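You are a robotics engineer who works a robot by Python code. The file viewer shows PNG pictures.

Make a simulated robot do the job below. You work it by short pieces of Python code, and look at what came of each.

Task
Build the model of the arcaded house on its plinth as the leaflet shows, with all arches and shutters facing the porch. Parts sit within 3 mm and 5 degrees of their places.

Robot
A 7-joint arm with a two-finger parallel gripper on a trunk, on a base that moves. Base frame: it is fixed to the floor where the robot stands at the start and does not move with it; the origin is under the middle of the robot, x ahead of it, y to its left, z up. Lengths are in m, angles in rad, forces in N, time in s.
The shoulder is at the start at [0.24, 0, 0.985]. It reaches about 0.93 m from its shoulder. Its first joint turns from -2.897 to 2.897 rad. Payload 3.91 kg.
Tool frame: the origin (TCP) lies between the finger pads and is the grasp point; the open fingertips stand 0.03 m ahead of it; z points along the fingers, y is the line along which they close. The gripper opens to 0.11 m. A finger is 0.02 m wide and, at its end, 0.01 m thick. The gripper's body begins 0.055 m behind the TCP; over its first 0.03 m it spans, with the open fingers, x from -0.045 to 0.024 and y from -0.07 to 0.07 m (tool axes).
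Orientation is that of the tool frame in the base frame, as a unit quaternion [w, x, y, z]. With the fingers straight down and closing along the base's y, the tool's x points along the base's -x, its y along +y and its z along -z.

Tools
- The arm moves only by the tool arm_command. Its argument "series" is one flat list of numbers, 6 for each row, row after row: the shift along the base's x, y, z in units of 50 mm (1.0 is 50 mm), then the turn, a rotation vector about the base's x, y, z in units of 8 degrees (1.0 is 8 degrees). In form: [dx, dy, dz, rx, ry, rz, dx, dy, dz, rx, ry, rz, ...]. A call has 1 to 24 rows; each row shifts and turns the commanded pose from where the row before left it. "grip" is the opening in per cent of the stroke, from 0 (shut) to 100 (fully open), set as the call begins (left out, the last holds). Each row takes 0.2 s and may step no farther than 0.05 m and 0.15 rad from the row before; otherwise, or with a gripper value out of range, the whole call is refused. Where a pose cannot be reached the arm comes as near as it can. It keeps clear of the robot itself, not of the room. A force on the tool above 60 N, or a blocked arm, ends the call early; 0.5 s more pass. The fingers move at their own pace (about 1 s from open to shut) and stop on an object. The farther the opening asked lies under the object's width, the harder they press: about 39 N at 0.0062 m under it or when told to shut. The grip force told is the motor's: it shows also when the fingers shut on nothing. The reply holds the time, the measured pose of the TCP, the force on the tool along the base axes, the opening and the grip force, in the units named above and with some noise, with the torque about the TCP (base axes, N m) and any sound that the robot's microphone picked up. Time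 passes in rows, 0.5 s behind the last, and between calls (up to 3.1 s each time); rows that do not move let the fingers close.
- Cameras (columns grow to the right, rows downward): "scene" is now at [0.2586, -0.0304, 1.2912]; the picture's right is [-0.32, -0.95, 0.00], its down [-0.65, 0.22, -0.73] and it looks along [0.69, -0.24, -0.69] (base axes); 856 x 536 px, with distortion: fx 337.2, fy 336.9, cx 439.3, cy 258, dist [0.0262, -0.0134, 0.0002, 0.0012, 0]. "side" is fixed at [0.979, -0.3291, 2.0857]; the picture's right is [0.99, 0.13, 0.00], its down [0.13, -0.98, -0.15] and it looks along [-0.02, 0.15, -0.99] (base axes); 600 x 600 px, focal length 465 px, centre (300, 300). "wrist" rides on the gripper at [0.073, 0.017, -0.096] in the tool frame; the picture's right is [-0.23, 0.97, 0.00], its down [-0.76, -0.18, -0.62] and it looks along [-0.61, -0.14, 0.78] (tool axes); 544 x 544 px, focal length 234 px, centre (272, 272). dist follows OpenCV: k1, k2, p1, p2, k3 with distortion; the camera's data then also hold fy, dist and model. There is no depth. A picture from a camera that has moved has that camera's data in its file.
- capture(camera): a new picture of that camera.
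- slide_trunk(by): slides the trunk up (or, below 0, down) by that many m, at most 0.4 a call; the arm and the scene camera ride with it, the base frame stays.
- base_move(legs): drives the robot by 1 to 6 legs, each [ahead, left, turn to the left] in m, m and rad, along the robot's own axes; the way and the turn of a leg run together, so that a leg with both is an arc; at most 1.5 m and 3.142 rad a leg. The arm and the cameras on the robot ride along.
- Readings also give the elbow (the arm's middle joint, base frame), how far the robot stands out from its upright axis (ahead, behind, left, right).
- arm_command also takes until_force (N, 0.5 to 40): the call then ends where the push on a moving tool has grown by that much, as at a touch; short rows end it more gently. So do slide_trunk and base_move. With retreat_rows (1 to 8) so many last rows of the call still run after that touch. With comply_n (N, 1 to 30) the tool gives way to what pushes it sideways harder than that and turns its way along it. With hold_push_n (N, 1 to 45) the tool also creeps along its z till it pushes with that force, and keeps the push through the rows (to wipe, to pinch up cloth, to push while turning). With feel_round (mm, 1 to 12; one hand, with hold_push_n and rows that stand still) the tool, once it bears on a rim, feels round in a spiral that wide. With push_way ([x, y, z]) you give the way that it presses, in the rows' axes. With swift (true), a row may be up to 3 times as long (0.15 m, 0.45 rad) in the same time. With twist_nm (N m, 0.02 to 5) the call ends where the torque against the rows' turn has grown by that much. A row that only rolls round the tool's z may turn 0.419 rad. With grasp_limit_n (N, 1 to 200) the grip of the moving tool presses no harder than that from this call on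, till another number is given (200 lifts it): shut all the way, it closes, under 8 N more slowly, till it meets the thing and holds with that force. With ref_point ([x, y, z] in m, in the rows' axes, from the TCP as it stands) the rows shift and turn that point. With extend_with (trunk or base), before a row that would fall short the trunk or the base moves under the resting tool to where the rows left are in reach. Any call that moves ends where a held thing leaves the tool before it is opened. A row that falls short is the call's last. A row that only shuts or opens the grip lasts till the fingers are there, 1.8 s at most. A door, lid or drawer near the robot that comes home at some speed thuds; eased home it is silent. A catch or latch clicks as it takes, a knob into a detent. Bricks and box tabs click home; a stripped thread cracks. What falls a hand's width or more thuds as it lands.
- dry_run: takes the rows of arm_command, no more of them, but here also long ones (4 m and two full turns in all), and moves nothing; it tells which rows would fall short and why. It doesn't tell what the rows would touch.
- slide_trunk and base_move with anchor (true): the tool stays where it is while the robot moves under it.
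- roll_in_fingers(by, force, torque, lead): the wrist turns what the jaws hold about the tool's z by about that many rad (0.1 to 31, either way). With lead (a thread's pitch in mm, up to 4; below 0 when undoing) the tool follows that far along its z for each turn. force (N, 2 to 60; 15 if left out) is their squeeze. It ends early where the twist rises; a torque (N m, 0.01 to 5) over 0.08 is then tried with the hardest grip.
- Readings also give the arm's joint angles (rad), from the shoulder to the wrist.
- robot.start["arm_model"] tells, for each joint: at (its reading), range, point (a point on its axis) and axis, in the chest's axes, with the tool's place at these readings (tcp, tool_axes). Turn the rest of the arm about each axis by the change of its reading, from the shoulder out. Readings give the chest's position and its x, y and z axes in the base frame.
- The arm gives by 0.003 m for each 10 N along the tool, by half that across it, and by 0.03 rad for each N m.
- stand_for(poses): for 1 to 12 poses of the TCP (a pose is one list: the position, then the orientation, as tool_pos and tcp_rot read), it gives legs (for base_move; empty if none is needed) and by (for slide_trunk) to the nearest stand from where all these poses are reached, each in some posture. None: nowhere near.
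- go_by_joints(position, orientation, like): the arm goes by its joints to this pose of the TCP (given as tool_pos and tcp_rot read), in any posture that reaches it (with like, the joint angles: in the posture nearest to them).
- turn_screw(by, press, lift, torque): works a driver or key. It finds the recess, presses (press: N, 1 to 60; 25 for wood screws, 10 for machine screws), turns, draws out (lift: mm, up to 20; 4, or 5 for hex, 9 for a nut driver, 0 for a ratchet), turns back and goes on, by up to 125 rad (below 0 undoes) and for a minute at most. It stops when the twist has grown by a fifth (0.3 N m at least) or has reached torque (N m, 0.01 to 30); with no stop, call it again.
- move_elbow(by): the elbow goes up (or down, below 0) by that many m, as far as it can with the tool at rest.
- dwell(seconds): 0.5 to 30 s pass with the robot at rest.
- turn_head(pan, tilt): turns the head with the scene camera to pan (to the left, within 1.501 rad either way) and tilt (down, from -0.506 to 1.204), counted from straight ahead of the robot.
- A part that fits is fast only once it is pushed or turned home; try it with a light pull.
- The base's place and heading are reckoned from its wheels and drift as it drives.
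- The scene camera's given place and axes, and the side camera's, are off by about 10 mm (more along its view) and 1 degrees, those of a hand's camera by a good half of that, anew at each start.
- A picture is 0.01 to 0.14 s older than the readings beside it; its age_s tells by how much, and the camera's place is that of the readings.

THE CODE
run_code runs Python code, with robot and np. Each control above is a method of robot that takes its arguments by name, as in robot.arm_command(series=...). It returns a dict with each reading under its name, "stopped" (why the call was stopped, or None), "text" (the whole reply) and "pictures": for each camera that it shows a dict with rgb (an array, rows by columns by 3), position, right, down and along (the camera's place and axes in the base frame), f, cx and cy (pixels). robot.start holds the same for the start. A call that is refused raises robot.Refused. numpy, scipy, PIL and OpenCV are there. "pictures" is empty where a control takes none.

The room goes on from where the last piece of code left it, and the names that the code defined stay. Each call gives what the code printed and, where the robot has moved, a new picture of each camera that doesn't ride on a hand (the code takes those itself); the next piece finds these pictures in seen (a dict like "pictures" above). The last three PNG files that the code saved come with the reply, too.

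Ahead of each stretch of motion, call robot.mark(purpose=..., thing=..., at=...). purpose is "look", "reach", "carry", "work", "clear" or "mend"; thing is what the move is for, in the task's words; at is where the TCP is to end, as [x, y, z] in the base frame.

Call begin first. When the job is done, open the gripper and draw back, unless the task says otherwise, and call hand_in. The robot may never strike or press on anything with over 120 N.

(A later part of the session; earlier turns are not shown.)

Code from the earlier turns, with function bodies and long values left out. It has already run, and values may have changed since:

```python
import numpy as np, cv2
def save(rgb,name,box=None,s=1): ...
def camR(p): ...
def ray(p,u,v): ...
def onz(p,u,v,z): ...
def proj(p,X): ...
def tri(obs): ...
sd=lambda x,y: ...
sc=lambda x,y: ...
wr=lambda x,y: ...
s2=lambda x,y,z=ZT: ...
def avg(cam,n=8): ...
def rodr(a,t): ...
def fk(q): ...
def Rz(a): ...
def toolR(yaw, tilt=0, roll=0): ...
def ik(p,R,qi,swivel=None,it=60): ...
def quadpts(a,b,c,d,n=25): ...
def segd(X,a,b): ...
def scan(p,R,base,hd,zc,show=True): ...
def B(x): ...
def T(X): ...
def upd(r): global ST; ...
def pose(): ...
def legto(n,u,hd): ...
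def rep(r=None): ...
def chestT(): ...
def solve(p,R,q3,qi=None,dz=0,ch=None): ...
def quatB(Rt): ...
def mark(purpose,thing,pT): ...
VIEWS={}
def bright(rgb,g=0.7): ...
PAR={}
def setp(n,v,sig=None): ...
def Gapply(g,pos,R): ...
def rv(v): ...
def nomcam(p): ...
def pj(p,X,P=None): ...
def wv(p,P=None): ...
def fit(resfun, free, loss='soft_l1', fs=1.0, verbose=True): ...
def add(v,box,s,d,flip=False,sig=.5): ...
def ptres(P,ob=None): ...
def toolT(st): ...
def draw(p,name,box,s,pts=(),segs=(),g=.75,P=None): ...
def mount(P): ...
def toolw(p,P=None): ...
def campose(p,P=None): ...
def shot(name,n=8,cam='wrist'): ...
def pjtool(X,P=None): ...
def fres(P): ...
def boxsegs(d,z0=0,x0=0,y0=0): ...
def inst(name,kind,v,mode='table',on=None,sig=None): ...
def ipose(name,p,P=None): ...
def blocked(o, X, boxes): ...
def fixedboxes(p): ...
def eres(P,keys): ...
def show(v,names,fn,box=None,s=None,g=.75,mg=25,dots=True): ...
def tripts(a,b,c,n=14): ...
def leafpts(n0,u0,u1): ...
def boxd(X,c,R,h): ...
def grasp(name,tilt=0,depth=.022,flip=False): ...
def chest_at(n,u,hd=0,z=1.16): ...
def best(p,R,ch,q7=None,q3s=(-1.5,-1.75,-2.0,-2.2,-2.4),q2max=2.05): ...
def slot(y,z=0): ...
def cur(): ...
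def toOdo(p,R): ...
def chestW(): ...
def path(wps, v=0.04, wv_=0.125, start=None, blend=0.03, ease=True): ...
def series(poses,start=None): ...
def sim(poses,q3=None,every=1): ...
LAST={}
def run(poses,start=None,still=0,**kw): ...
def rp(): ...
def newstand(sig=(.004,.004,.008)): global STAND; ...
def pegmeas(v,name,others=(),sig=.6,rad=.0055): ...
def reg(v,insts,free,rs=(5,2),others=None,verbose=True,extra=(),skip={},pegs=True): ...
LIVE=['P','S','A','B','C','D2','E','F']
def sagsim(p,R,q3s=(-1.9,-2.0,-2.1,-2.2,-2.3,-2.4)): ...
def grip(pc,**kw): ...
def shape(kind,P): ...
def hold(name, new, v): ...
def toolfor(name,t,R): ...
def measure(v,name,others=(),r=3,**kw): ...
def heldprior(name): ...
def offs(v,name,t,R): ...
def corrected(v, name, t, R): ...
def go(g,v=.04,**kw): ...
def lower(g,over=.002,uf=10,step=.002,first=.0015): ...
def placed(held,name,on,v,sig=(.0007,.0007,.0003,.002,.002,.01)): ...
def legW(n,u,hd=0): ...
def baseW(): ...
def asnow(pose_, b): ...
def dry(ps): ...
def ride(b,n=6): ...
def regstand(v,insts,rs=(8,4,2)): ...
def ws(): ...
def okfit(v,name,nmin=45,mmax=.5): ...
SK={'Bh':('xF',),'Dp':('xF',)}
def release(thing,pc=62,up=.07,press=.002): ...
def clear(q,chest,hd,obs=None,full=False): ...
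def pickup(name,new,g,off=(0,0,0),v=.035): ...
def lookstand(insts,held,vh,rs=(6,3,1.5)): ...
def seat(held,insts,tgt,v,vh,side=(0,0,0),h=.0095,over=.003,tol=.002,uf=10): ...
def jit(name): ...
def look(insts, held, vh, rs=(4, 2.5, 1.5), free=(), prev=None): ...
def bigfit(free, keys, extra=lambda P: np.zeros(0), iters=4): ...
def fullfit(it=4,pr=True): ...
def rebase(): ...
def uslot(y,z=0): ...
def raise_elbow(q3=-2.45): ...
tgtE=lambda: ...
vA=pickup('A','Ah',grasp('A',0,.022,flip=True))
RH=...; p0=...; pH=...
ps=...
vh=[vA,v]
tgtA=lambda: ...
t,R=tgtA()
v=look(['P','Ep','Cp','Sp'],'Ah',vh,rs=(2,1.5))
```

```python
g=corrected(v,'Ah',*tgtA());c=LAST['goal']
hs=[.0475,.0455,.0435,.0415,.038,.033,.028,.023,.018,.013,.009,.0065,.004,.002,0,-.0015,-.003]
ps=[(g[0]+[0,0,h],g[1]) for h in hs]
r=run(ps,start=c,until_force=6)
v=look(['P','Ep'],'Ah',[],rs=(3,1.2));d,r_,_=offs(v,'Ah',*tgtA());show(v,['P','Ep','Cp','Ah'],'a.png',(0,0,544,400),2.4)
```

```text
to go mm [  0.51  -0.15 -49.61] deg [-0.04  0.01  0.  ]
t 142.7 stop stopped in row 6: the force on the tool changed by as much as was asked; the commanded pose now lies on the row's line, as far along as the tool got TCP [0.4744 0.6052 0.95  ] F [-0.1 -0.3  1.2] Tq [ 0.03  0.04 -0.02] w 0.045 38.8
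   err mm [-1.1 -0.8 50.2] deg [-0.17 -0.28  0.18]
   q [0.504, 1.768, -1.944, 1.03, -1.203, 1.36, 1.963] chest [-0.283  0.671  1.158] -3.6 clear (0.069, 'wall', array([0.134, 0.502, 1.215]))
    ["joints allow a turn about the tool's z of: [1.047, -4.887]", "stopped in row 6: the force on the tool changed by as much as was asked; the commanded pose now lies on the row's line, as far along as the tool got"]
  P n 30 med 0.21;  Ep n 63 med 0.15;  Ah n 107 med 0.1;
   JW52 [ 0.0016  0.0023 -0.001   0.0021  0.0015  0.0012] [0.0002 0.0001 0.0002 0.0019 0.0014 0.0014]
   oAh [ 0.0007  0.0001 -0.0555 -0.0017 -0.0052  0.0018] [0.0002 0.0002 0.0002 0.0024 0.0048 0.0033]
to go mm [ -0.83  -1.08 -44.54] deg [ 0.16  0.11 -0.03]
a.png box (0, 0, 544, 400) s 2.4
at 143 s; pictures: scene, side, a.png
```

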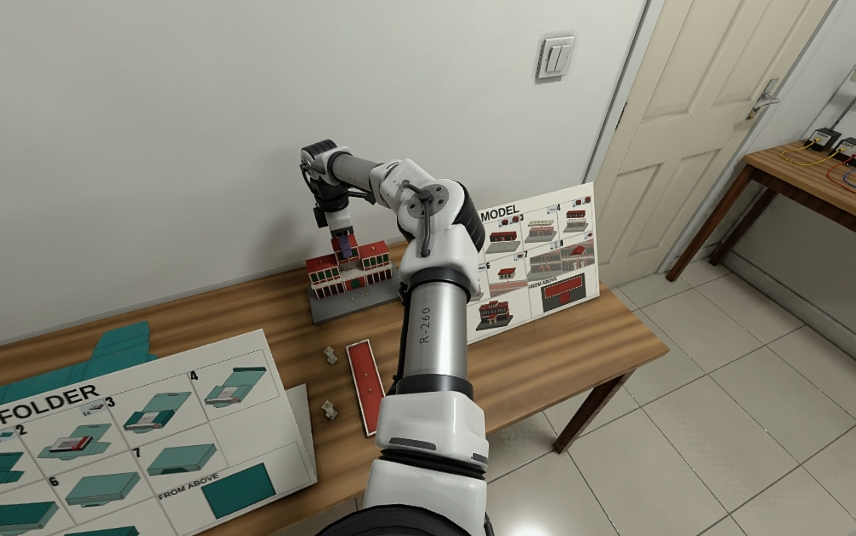

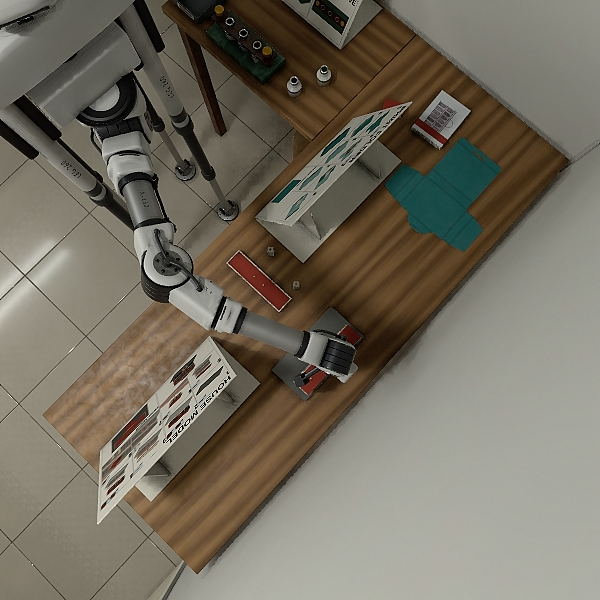

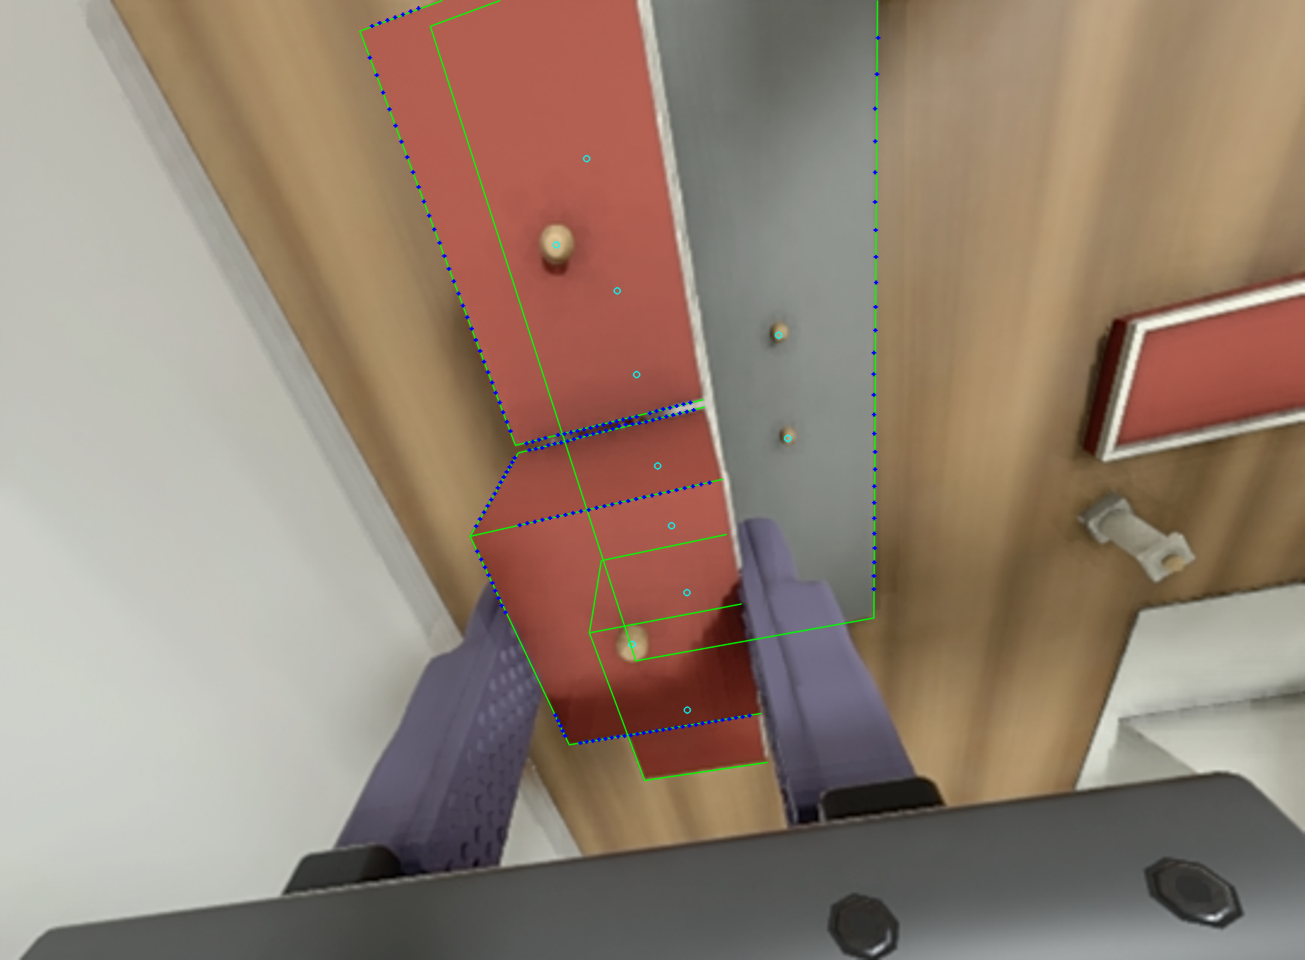

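```python
mark('mend','the centre shutter block',g[0])
LAST['goal']=(g[0]+[0,0,.045],g[1]);c=LAST['goal']
run([(c[0]+[-.0006,-.0010,0],c[1])],start=c)
v=look(['P','Ep'],'Ah',[],rs=(2,1.2));d,r_,_=offs(v,'Ah',*tgtA());show(v,['Ep','Cp','Ah'],'a.png',(170,80,350,340),5)
```

```text
t 143.4 stop None TCP [0.4744 0.6053 0.949 ] F [-1.  -0.5 -0.1] Tq [ 0.01 -0.   -0.04] w 0.045 38.6
   err mm [-0.5  0.3  1.2] deg [-0.02 -0.24  0.34]
   q [0.506, 1.768, -1.944, 1.033, -1.204, 1.358, 1.962] chest [-0.283  0.671  1.158] -3.6 clear (0.069, 'wall', array([0.134, 0.501, 1.216]))
    ["joints allow a turn about the tool's z of: [1.047, -4.887]"]
  P n 29 med 0.21;  Ep n 65 med 0.09;  Ah n 108 med 0.12;
   JW53 [ 0.0012  0.0011 -0.0002  0.0008  0.0004 -0.0013] [0.0002 0.0001 0.0002 0.0018 0.0014 0.0014]
   oAh [ 0.0006 -0.0001 -0.0553 -0.0038 -0.004   0.0004] [0.0002 0.0002 0.0002 0.0025 0.0047 0.0033]
to go mm [ -0.21   0.15 -44.44] deg [0.2  0.05 0.04]
a.png box (170, 80, 350, 340) s 5
at 143 s; pictures: scene, side, a.png
```

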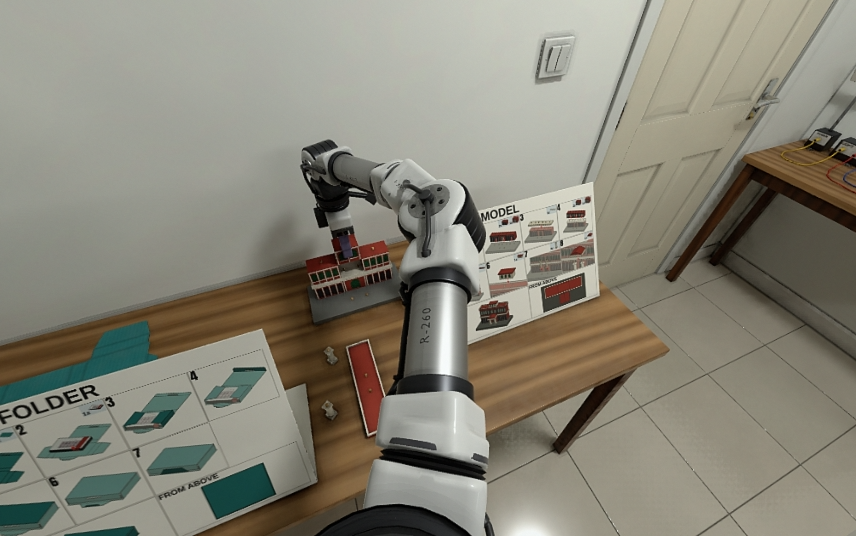

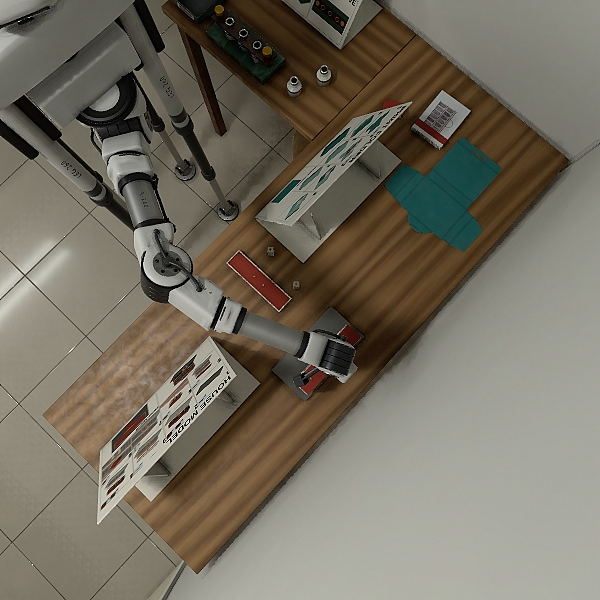

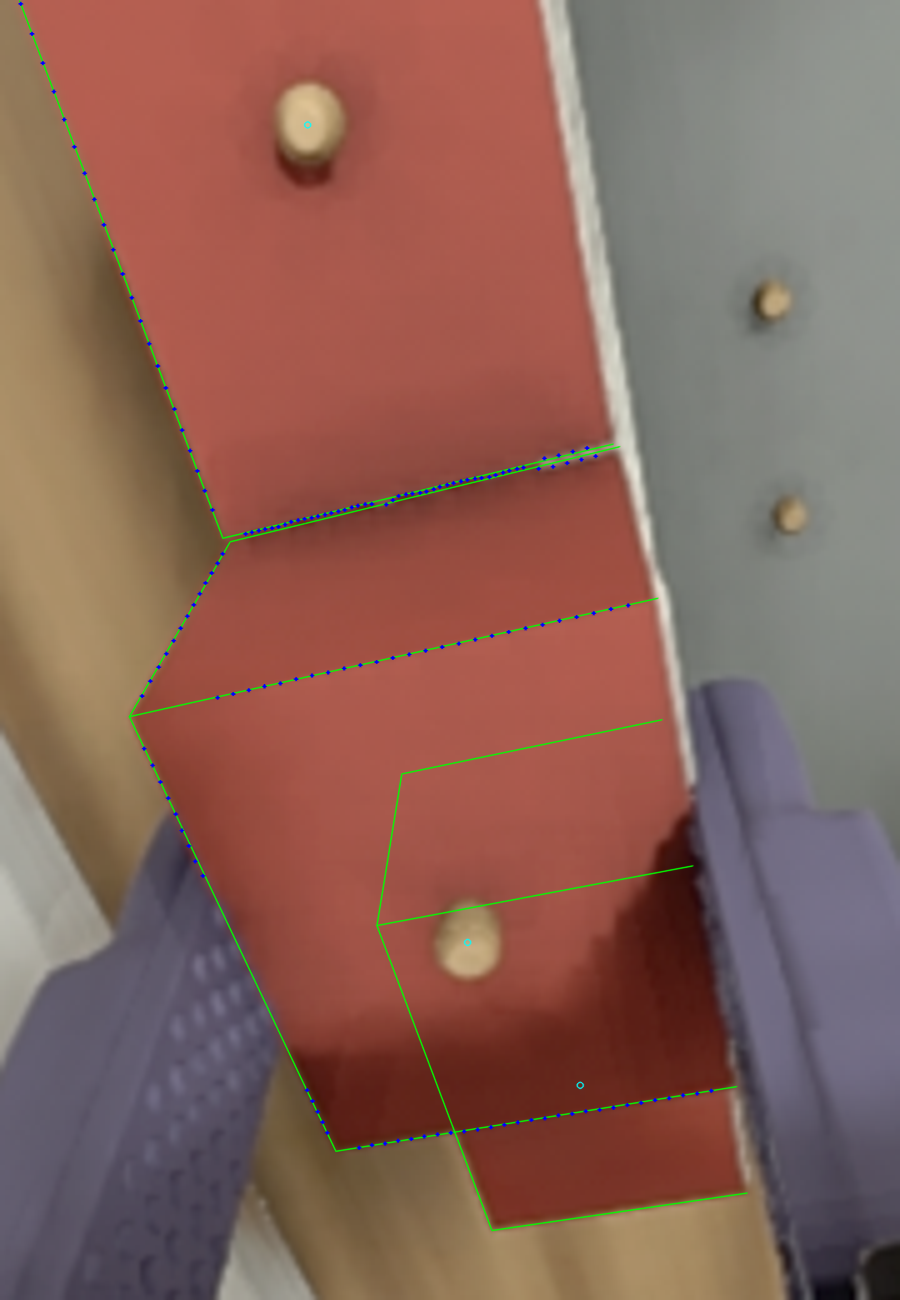

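```python
import inspect
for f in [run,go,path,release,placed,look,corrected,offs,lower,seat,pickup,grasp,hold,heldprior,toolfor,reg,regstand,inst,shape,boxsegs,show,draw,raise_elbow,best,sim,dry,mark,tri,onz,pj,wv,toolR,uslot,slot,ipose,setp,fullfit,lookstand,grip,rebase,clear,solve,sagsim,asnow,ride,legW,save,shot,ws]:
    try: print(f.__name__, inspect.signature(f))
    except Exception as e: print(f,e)
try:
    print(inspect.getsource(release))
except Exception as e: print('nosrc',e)
print(LAST['goal'], cur())
print(v, offs(v,'Ah',*tgtA()))
print(list(VIEWS.keys()))
print({k:np.round(x,4) for k,x in PAR.items() if not k.startswith('st') })
```

```text
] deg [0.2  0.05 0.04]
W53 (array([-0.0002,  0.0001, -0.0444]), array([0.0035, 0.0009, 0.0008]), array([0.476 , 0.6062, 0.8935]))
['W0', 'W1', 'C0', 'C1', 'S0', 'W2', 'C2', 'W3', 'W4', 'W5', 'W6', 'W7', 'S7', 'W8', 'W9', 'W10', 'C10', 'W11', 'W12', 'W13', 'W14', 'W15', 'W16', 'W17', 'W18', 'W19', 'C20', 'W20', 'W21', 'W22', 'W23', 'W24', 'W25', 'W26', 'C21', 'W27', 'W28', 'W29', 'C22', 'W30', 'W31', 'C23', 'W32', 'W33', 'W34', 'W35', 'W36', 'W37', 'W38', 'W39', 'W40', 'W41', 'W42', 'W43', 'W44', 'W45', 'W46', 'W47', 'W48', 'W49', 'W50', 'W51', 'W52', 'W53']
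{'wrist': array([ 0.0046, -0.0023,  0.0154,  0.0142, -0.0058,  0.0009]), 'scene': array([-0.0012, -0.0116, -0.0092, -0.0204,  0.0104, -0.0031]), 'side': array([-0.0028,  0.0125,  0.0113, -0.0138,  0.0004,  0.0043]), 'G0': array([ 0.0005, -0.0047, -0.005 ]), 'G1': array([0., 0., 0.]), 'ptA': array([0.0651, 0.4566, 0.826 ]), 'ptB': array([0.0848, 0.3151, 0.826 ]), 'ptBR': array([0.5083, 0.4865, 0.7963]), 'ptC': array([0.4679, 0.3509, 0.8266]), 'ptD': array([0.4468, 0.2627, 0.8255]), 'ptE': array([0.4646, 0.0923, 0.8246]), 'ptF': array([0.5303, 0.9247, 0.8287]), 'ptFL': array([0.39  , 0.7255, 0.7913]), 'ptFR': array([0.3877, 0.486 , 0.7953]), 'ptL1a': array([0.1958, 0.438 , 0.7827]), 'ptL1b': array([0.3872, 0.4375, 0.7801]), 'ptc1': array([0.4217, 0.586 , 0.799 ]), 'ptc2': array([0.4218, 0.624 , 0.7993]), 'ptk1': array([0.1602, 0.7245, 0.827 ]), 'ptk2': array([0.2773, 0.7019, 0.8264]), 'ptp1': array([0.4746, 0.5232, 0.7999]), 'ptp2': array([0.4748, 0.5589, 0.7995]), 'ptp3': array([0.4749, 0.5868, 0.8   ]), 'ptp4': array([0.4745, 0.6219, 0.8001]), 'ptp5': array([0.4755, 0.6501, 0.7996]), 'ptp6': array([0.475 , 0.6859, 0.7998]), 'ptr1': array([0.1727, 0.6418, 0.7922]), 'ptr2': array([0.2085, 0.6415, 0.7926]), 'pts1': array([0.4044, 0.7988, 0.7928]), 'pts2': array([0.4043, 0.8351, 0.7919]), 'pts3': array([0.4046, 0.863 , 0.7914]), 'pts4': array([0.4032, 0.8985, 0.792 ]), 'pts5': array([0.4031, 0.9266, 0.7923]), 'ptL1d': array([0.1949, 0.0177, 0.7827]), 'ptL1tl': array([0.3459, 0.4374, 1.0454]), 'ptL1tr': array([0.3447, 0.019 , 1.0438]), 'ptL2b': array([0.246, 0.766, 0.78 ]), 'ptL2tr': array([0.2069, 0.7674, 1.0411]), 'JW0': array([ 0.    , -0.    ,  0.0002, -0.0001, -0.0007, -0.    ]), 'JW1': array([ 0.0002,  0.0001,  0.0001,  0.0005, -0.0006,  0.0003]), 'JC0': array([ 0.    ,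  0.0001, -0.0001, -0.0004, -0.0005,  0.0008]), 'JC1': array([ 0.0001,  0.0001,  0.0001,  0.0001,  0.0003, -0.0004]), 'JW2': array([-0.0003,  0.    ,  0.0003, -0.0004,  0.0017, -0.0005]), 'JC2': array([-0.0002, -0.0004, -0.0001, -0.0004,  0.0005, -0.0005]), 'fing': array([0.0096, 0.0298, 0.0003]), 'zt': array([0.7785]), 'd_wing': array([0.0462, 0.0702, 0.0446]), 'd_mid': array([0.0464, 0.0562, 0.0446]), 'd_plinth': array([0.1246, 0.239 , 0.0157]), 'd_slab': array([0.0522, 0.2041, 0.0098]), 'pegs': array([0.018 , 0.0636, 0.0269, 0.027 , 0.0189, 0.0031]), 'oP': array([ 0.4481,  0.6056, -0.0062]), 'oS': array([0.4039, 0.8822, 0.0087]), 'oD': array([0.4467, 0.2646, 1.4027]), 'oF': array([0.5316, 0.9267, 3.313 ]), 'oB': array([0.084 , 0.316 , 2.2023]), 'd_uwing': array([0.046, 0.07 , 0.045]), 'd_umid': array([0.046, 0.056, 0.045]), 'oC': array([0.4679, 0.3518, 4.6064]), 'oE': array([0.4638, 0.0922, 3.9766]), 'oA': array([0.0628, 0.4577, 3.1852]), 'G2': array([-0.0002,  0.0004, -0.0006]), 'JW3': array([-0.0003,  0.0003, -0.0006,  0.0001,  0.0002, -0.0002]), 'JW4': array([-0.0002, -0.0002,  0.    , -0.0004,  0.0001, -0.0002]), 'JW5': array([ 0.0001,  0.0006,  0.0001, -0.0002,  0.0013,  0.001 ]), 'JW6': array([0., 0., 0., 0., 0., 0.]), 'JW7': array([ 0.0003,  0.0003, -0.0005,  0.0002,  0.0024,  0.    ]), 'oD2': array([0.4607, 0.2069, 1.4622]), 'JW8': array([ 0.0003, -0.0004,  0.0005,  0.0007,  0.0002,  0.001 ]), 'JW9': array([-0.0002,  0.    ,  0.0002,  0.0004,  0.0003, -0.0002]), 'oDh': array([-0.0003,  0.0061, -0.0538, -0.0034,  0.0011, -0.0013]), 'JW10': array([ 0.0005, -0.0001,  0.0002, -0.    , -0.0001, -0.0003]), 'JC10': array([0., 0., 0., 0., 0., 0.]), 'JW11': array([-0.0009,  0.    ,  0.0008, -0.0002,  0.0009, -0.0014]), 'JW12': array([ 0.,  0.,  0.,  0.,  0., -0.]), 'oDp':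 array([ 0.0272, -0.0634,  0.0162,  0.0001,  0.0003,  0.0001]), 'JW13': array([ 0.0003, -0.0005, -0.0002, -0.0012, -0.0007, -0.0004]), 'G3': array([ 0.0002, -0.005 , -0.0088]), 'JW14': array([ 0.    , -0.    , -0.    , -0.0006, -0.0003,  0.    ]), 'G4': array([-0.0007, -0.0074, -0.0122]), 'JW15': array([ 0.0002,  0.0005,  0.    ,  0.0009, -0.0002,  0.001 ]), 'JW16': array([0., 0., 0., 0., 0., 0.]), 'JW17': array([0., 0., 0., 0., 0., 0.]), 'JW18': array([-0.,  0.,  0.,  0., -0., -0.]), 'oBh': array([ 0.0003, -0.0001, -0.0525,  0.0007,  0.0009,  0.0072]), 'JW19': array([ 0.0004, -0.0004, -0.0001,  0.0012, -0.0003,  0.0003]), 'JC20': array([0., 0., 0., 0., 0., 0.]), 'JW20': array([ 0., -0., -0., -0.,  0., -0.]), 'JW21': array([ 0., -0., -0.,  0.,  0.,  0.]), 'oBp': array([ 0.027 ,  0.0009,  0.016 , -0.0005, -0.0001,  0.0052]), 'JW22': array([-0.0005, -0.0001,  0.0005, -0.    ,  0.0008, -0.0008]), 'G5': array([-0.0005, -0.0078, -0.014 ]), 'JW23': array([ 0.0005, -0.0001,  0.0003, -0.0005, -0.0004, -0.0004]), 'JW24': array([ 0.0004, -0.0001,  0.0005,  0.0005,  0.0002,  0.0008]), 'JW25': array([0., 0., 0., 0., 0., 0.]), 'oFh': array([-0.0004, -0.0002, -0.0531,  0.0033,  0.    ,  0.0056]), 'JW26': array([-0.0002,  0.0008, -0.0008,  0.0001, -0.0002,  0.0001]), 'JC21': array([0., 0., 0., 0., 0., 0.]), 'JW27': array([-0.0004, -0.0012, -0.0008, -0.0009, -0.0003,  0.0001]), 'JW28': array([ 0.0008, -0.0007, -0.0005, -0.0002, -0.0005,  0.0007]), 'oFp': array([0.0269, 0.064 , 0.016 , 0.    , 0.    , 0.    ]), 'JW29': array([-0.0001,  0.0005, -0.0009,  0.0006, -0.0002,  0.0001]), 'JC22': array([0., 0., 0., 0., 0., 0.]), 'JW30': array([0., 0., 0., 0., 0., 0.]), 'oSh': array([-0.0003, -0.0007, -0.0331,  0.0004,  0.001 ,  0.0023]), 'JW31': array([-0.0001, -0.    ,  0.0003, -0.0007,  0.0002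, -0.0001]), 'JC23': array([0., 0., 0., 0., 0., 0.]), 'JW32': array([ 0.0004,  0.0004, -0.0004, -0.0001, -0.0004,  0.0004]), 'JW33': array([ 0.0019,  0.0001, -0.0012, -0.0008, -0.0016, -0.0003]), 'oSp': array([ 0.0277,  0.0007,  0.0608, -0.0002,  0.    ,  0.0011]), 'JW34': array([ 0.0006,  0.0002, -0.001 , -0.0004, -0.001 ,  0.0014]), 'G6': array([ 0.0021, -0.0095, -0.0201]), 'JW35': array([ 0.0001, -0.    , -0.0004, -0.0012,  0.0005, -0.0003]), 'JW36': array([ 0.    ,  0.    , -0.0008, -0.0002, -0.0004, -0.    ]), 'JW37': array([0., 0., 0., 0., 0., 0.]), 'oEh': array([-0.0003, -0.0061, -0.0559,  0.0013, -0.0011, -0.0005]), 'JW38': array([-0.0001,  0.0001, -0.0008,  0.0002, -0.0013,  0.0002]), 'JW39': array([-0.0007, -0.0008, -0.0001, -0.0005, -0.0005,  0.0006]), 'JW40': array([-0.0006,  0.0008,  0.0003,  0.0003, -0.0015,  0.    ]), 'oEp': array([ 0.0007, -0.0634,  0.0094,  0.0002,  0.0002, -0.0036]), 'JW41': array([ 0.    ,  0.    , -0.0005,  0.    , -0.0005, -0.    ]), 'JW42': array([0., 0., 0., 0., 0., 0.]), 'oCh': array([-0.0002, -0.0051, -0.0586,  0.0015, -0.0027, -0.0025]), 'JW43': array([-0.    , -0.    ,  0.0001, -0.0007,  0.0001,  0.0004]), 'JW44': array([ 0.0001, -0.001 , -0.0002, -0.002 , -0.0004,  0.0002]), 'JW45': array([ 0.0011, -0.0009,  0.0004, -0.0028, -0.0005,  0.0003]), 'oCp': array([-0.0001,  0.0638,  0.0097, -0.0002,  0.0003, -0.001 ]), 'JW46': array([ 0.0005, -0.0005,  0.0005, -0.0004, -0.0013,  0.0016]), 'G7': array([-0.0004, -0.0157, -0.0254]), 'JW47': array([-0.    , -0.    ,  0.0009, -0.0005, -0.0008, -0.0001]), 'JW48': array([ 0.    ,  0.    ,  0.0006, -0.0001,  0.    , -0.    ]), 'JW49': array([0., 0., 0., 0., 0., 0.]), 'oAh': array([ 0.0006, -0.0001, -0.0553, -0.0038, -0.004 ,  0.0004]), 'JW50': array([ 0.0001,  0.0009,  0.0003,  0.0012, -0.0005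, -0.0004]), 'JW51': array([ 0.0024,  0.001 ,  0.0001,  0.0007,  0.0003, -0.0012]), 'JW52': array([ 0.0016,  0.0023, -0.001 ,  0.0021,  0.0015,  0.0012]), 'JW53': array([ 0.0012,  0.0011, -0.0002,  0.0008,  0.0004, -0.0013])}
at 143 s; pictures: none, as the robot has not moved
```

```python
print(LAST['goal'], cur())
```

```text
(array([0.4749, 0.605 , 0.9478]), array([[-0.0078, -1.    , -0.0014],
       [-1.    ,  0.0078,  0.0011],
       [-0.0011,  0.0015, -1.    ]])) (array([0.4744, 0.6053, 0.949 ]), array([[-0.0019, -1.    ,  0.0027],
       [-1.    ,  0.0019,  0.0008],
       [-0.0008, -0.0027, -1.    ]]))
at 143 s; pictures: none, as the robot has not moved
```

```python
g=corrected(v,'Ah',*tgtA());print(g[0])
c=LAST['goal'];h0=c[0][2]-g[0][2];print(h0)
hs=[h0-.002,h0-.004,h0-.006,h0-.009]+list(np.arange(h0-.013,.011,-.0045))+list(np.arange(.009,-.0031,-.002))
print(np.round(hs,4),len(hs))
mark('carry','centre shutter block',g[0])
ps=[(g[0]+[0,0,h]-np.array([.0003,.0003,0])*min(1,(h0-h)/.02),g[1]) for h in hs]
r=run(ps,start=c,until_force=8);print(r['stopped'])
v=look(['P','Ep'],'Ah',[]);offs(v,'Ah',*tgtA());show(v,['P','Ep','Ah'],'a.png',(0,0,544,400),2.4)
```

```text
to go mm [ -0.21   0.15 -44.44] deg [0.2  0.05 0.04]
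[0.4748 0.6049 0.9034]
0.044441794147910274
[ 0.0424  0.0404  0.0384  0.0354  0.0314  0.0269  0.0224  0.0179  0.0134  0.009   0.007   0.005   0.003   0.001  -0.001  -0.003 ] 16
t 146.8 stop None TCP [0.4724 0.6045 0.9034] F [1.3 0.4 3.9] Tq [0.09 0.01 0.03] w 0.045 39.1
   err mm [-2.1 -0.1  3. ] deg [-0.06 -0.24  0.29]
   q [0.499, 1.705, -1.976, 1.026, -1.236, 1.299, 1.965] chest [-0.283  0.671  1.158] -3.6 clear (0.071, 'wall', array([0.137, 0.501, 1.192]))
    ["joints allow a turn about the tool's z of: [1.047, -4.887]"]
None
  P n 28 med 0.18;  Ep n 5 med 0.41;  Ah n 74 med 0.15;
   JW54 [ 0.0017  0.0016  0.      0.0003 -0.0009 -0.0011] [0.0003 0.0004 0.0005 0.0019 0.0019 0.0016]
   oAh [ 0.      0.     -0.054   0.0049 -0.0022  0.003 ] [0.0003 0.0003 0.0003 0.0035 0.0051 0.0032]
to go mm [ 1.83  0.12 -0.43] deg [-0.42 -0.02 -0.11]
a.png box (0, 0, 544, 400) s 2.4
at 147 s; pictures: scene, side, a.png
```

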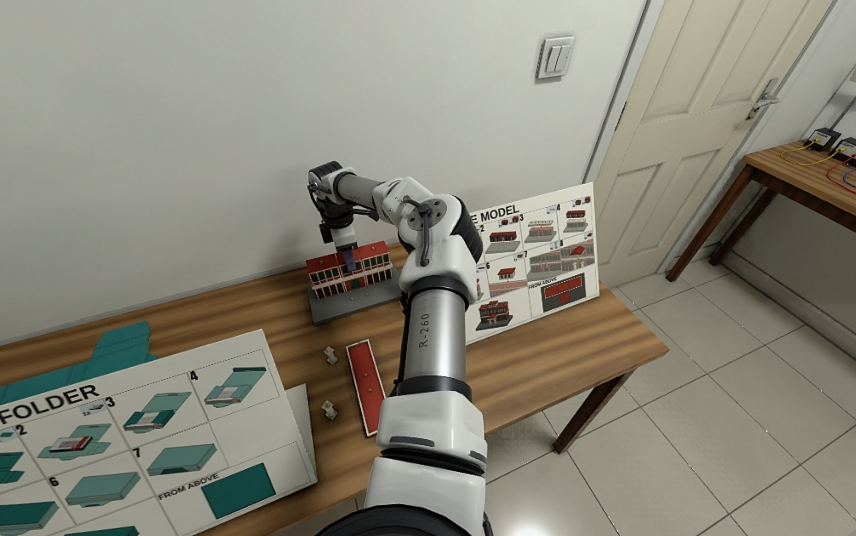

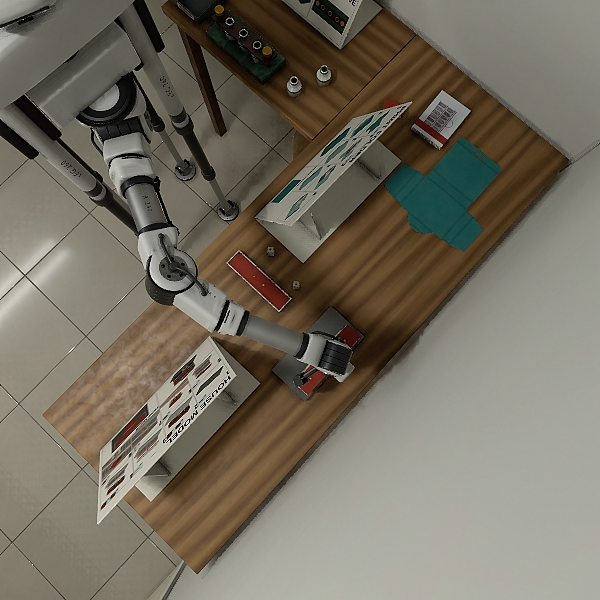

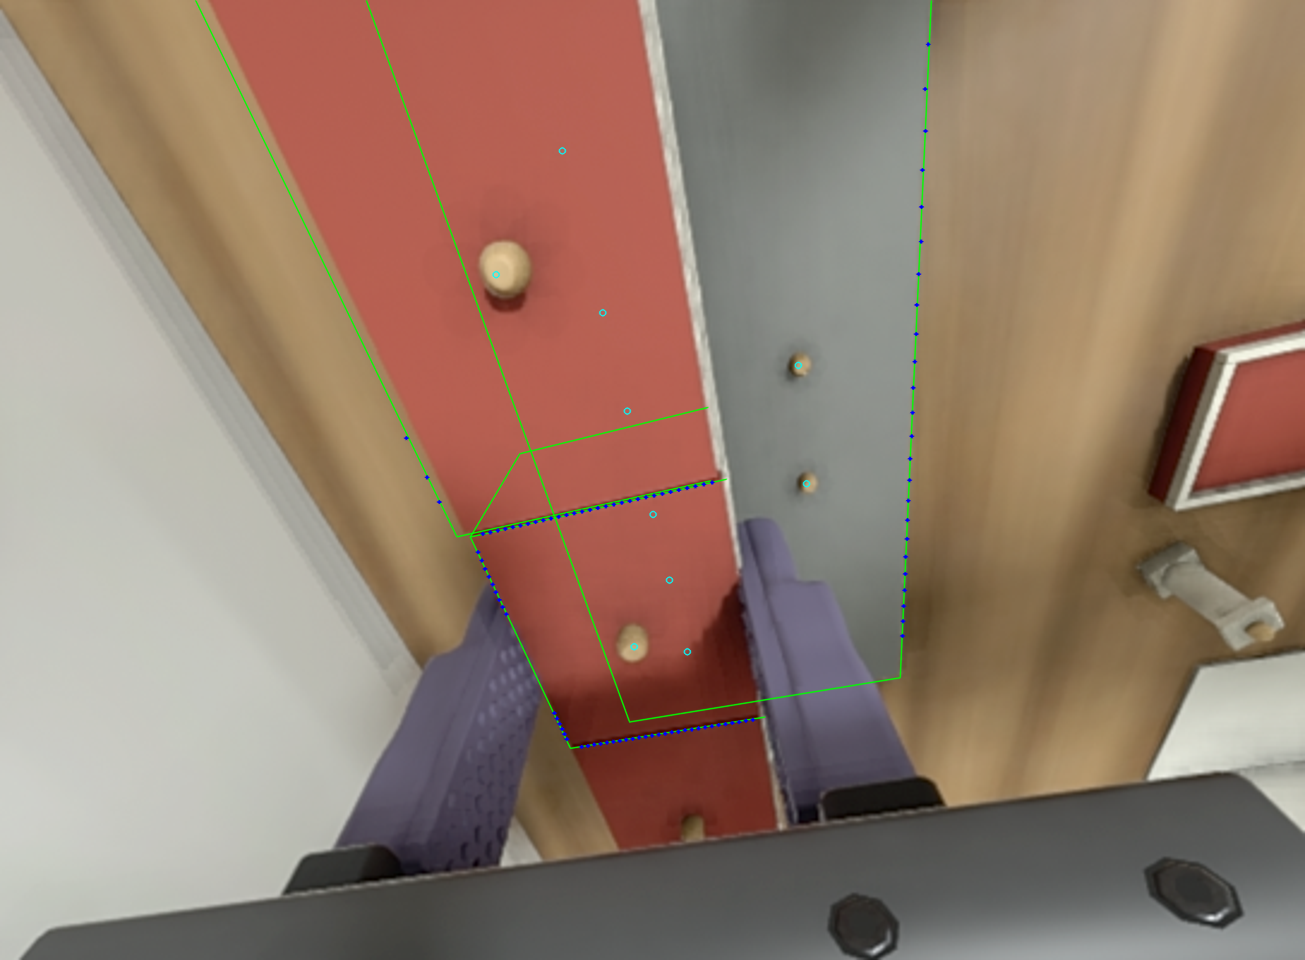

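```python
print(SK)
Xr=np.array([.191,.641,.79])
for k,p in VIEWS.items():
    u=pj(p,Xr)[0];o=campose(p)[0];H,Wd=p['rgb'].shape[:2]
    if 0<u[0]<Wd and 0<u[1]<H and (Xr-o)@campose(p)[1][:,2]>0: print(k,u.round(0),np.linalg.norm(o-Xr).round(2),end=' | ')
```

```text
{'Bh': ('xF',), 'Dp': ('xF',), 'Bp': ('xF',), 'F': ('xF',), 'Fh': ('xF',), 'Fp': ('xF',)}
W0 [261. 294.] 0.53 | W1 [490.  93.] 0.47 | C0 [391. 244.] 0.78 | C1 [176. 422.] 0.66 | S0 [259. 281.] 1.31 | C2 [228. 459.] 0.81 | S7 [259. 281.] 1.31 | C10 [232. 503.] 0.78 | W15 [ 73. 138.] 0.3 | C20 [386. 378.] 0.78 | C21 [406. 437.] 0.73 | W29 [159. 408.] 0.41 | C22 [406. 437.] 0.73 | W30 [147. 439.] 0.4 | C23 [406. 437.] 0.73 | W34 [ 14. 203.] 0.4 | W36 [239. 393.] 0.73 | W37 [236. 417.] 0.71 | W41 [175. 379.] 0.51 | W42 [162. 411.] 0.49 | W43 [ 37. 255.] 0.39 | W44 [ 25. 265.] 0.38 | W45 [ 20. 269.] 0.38 | W46 [ 64. 229.] 0.42 | W47 [ 67. 230.] 0.42 |
at 147 s; pictures: none, as the robot has not moved
```

```python
import os
print([f for f in os.listdir('.') if f.endswith('.png')])
save(bright(VIEWS['W15']['rgb'],.8),'a.png',(0,0,272,300),4)
save(bright(VIEWS['W46']['rgb'],.8),'b.png',(0,120,200,340),5)
save(bright(VIEWS['W1']['rgb'],.8),'c.png',(344,0,544,220),5)
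```

```text
['a.png', 'c.png', 'b.png']
at 147 s; pictures: a.png, b.png, c.png
```

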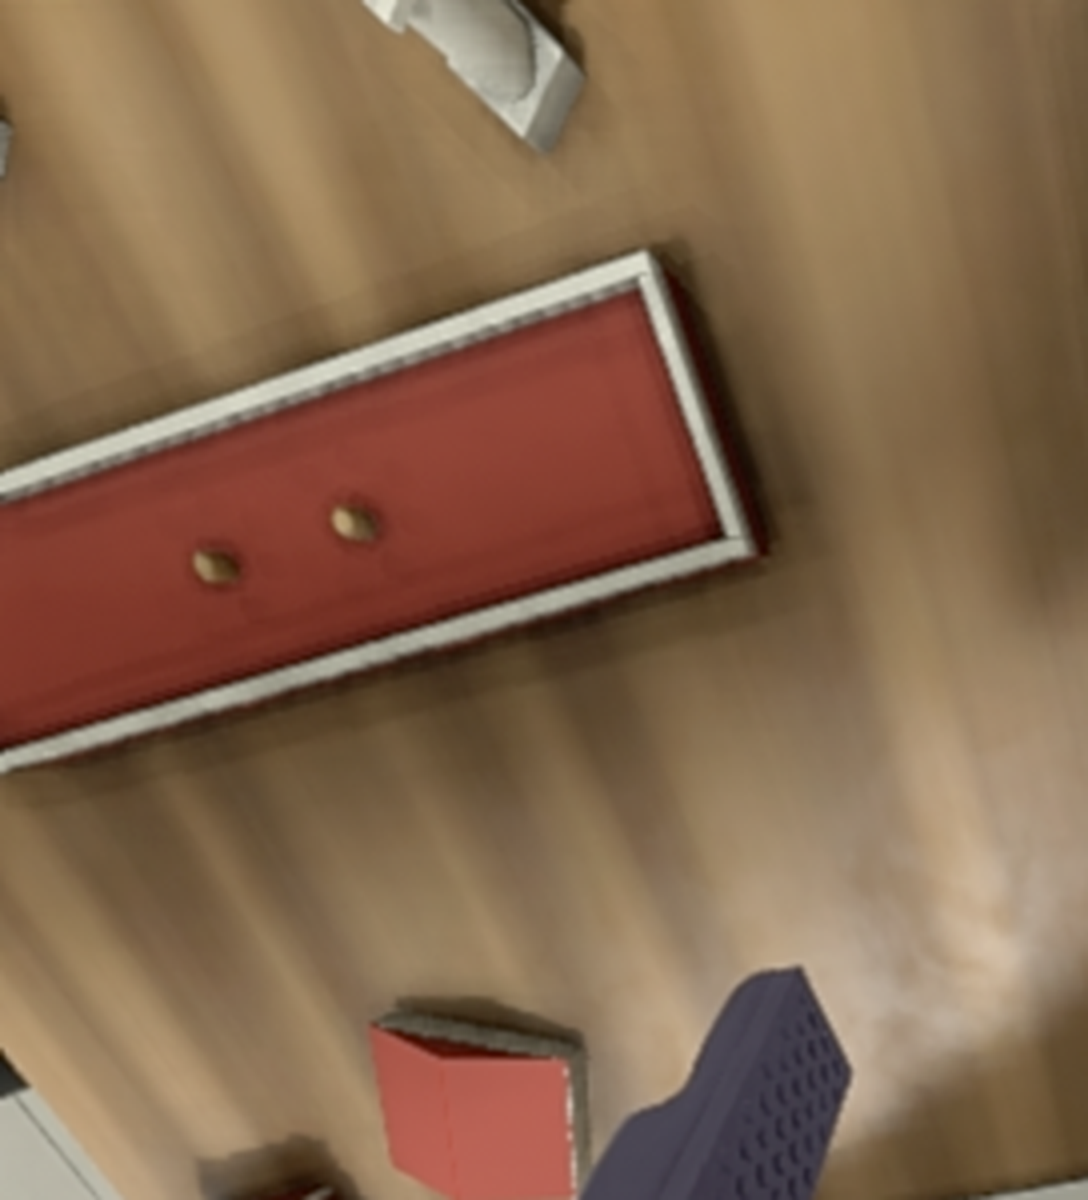

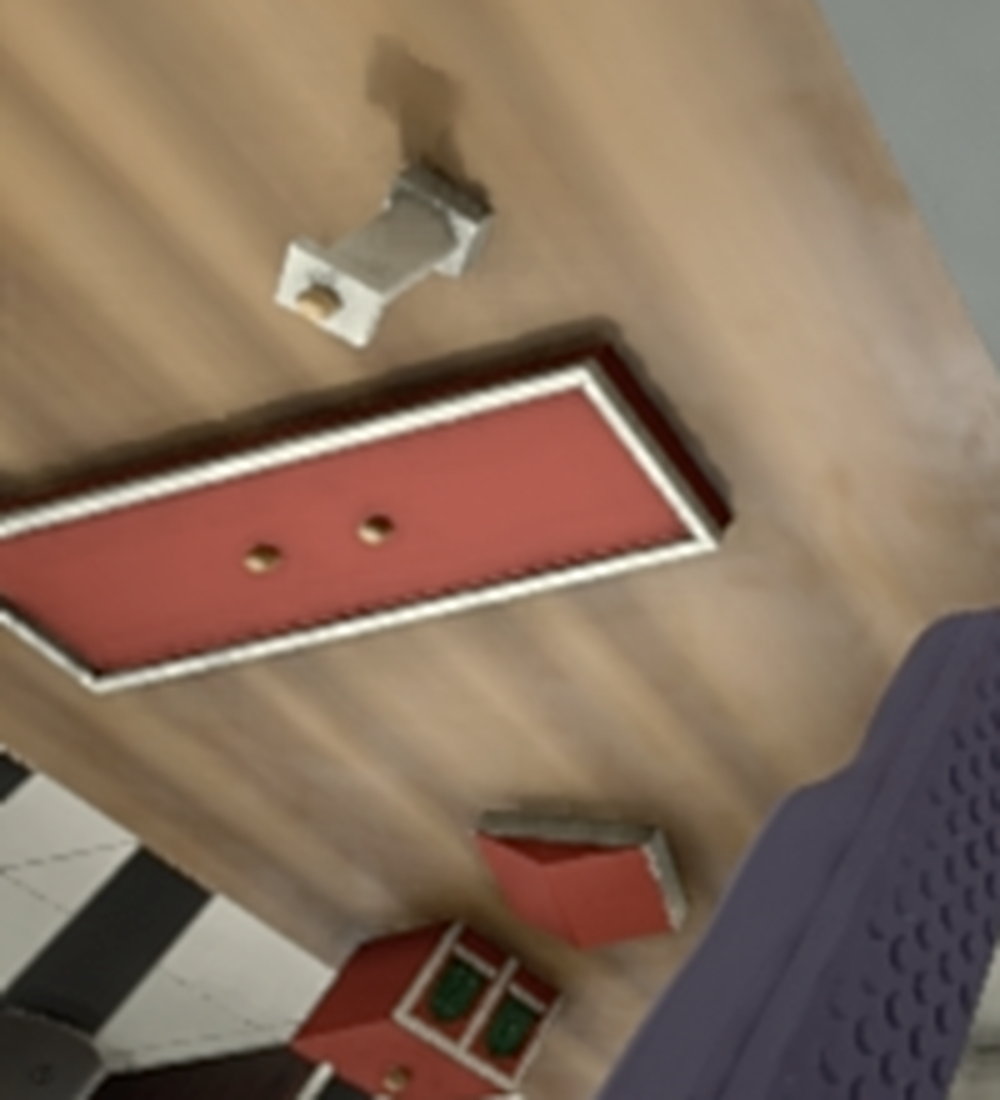

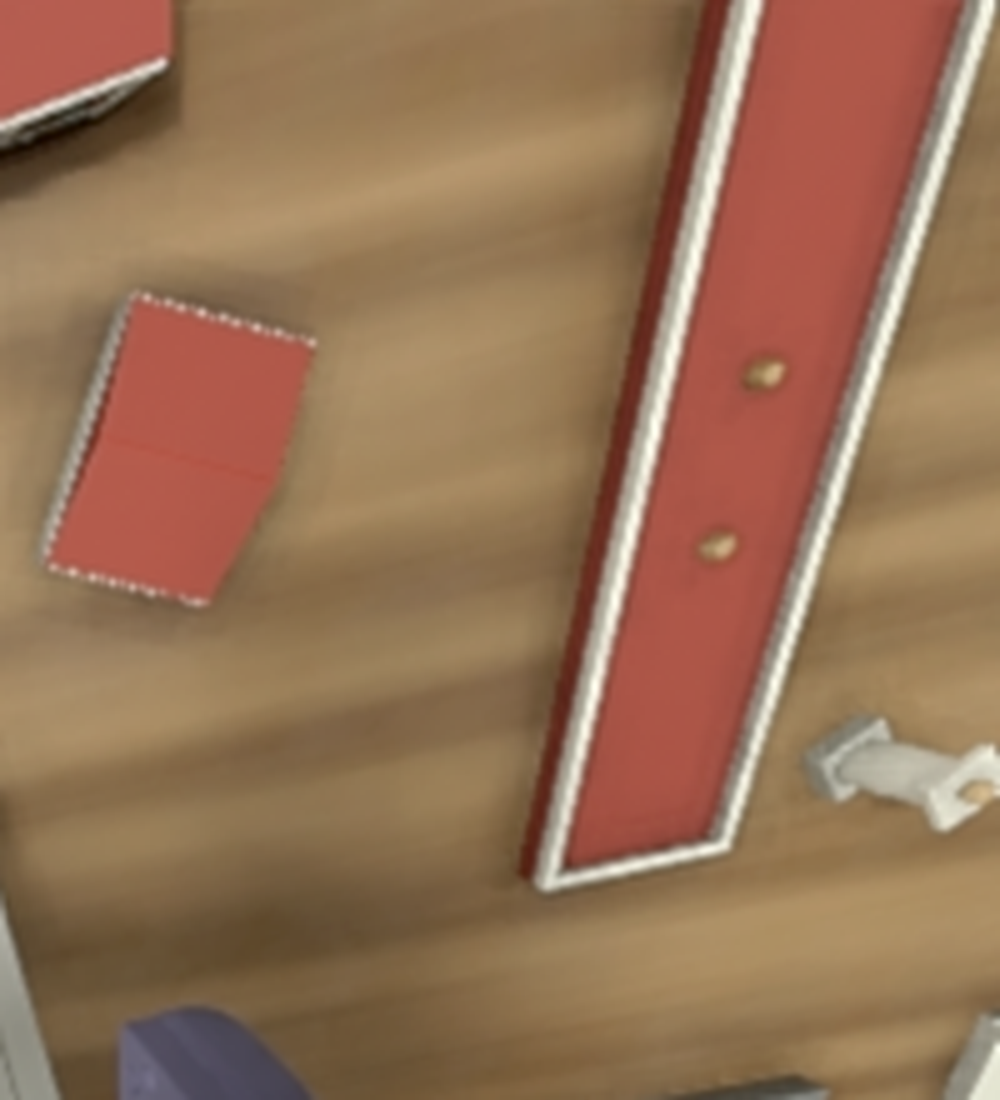

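```python
W=lambda k:wv(VIEWS[k])
print(tri([(W('W15'),161.5,62.5),(W('W46'),117.6,192.4),(W('W1'),490.6,170)]))
print(tri([(W('W15'),187,138.3),(W('W46'),143.6,229),(W('W1'),452.4,178.6)]))
print(onz(W('W46'),19.2,259,.793))
```

```text
(array([0.2935, 0.6682, 0.7929]), [0.0005, 0.001, 0.0008])
(array([0.293 , 0.6155, 0.7933]), [0.0005, 0.0003, 0.0004])
[0.0889 0.6153 0.793 ]
at 147 s; pictures: none, as the robot has not moved
```

```python
_shape1=shape
def shape(kind,P):
    if kind=='roof':
        d=P['d_roof'];x=P['roofx'];g=P['pegs'];segs=boxsegs(d);inn=boxsegs([d[0]-2*x[1],d[1]-2*x[1],d[2]])
        for k in 'FBRL': segs['i'+k]=inn['t'+k]
        pts={'r1':(0,-g[0],x[0]+g[5]),'r2':(0,g[0],x[0]+g[5])}
        return segs,pts,[(np.array([0,0,d[2]/2]),d[:3]/2)]
    if kind in XS: return XS[kind](P)
    return _shape1(kind,P)
XS={}
setp('d_roof',[.052,.204,.015],[.001,.001,.002]);setp('roofx',[.010,.004],[.001,.001])
inst('R','roof',[.191,.6415,np.pi/2])
LIVE.append('R')
for vv in['W15','W46','W1']: 
    for r in(2.5,1.5): measure(vv,'R',LIVE,r=r);pegmeas(vv,'R',LIVE)
keys=[(x,'R') for x in['W15','W46','W1']]
for it in range(3):
    SD=fit(lambda P:eres(P,keys),['oR','d_roof','roofx','JW15','JW46','JW1'] if it else ['oR'],loss='cauchy')
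    for vv,_ in keys: measure(vv,'R',LIVE,r=1.5);pegmeas(vv,'R',LIVE)
for k in SD: print(k,PAR[k],SD[k])
show('W15',['R'],'a.png');show('W46',['R'],'b.png');show('W1',['R'],'c.png')
```

```text
oR [0.1905 0.6421 1.5633] [0.0007 0.0006 0.0019]
d_roof [0.0527 0.2042 0.014 ] [0.0002 0.0007 0.0004]
roofx [0.01  0.004] [0.0005 0.0001]
JW15 [-0.0002  0.0002  0.      0.0001  0.0001  0.0003] [0.0006 0.0006 0.0006 0.0019 0.0018 0.0017]
JW46 [ 0.0003 -0.0003 -0.0001 -0.0004 -0.0005 -0.0002] [0.0006 0.0006 0.0007 0.0019 0.0016 0.0017]
JW1 [-0.     -0.     -0.0001 -0.0004 -0.0001  0.0004] [0.0006 0.0006 0.0006 0.0015 0.0017 0.0016]
a.png box (0, 37, 218, 219) s 5
b.png box (0, 163, 172, 283) s 6
c.png box (422, 0, 544, 203) s 5
at 147 s; pictures: a.png, b.png, c.png
```

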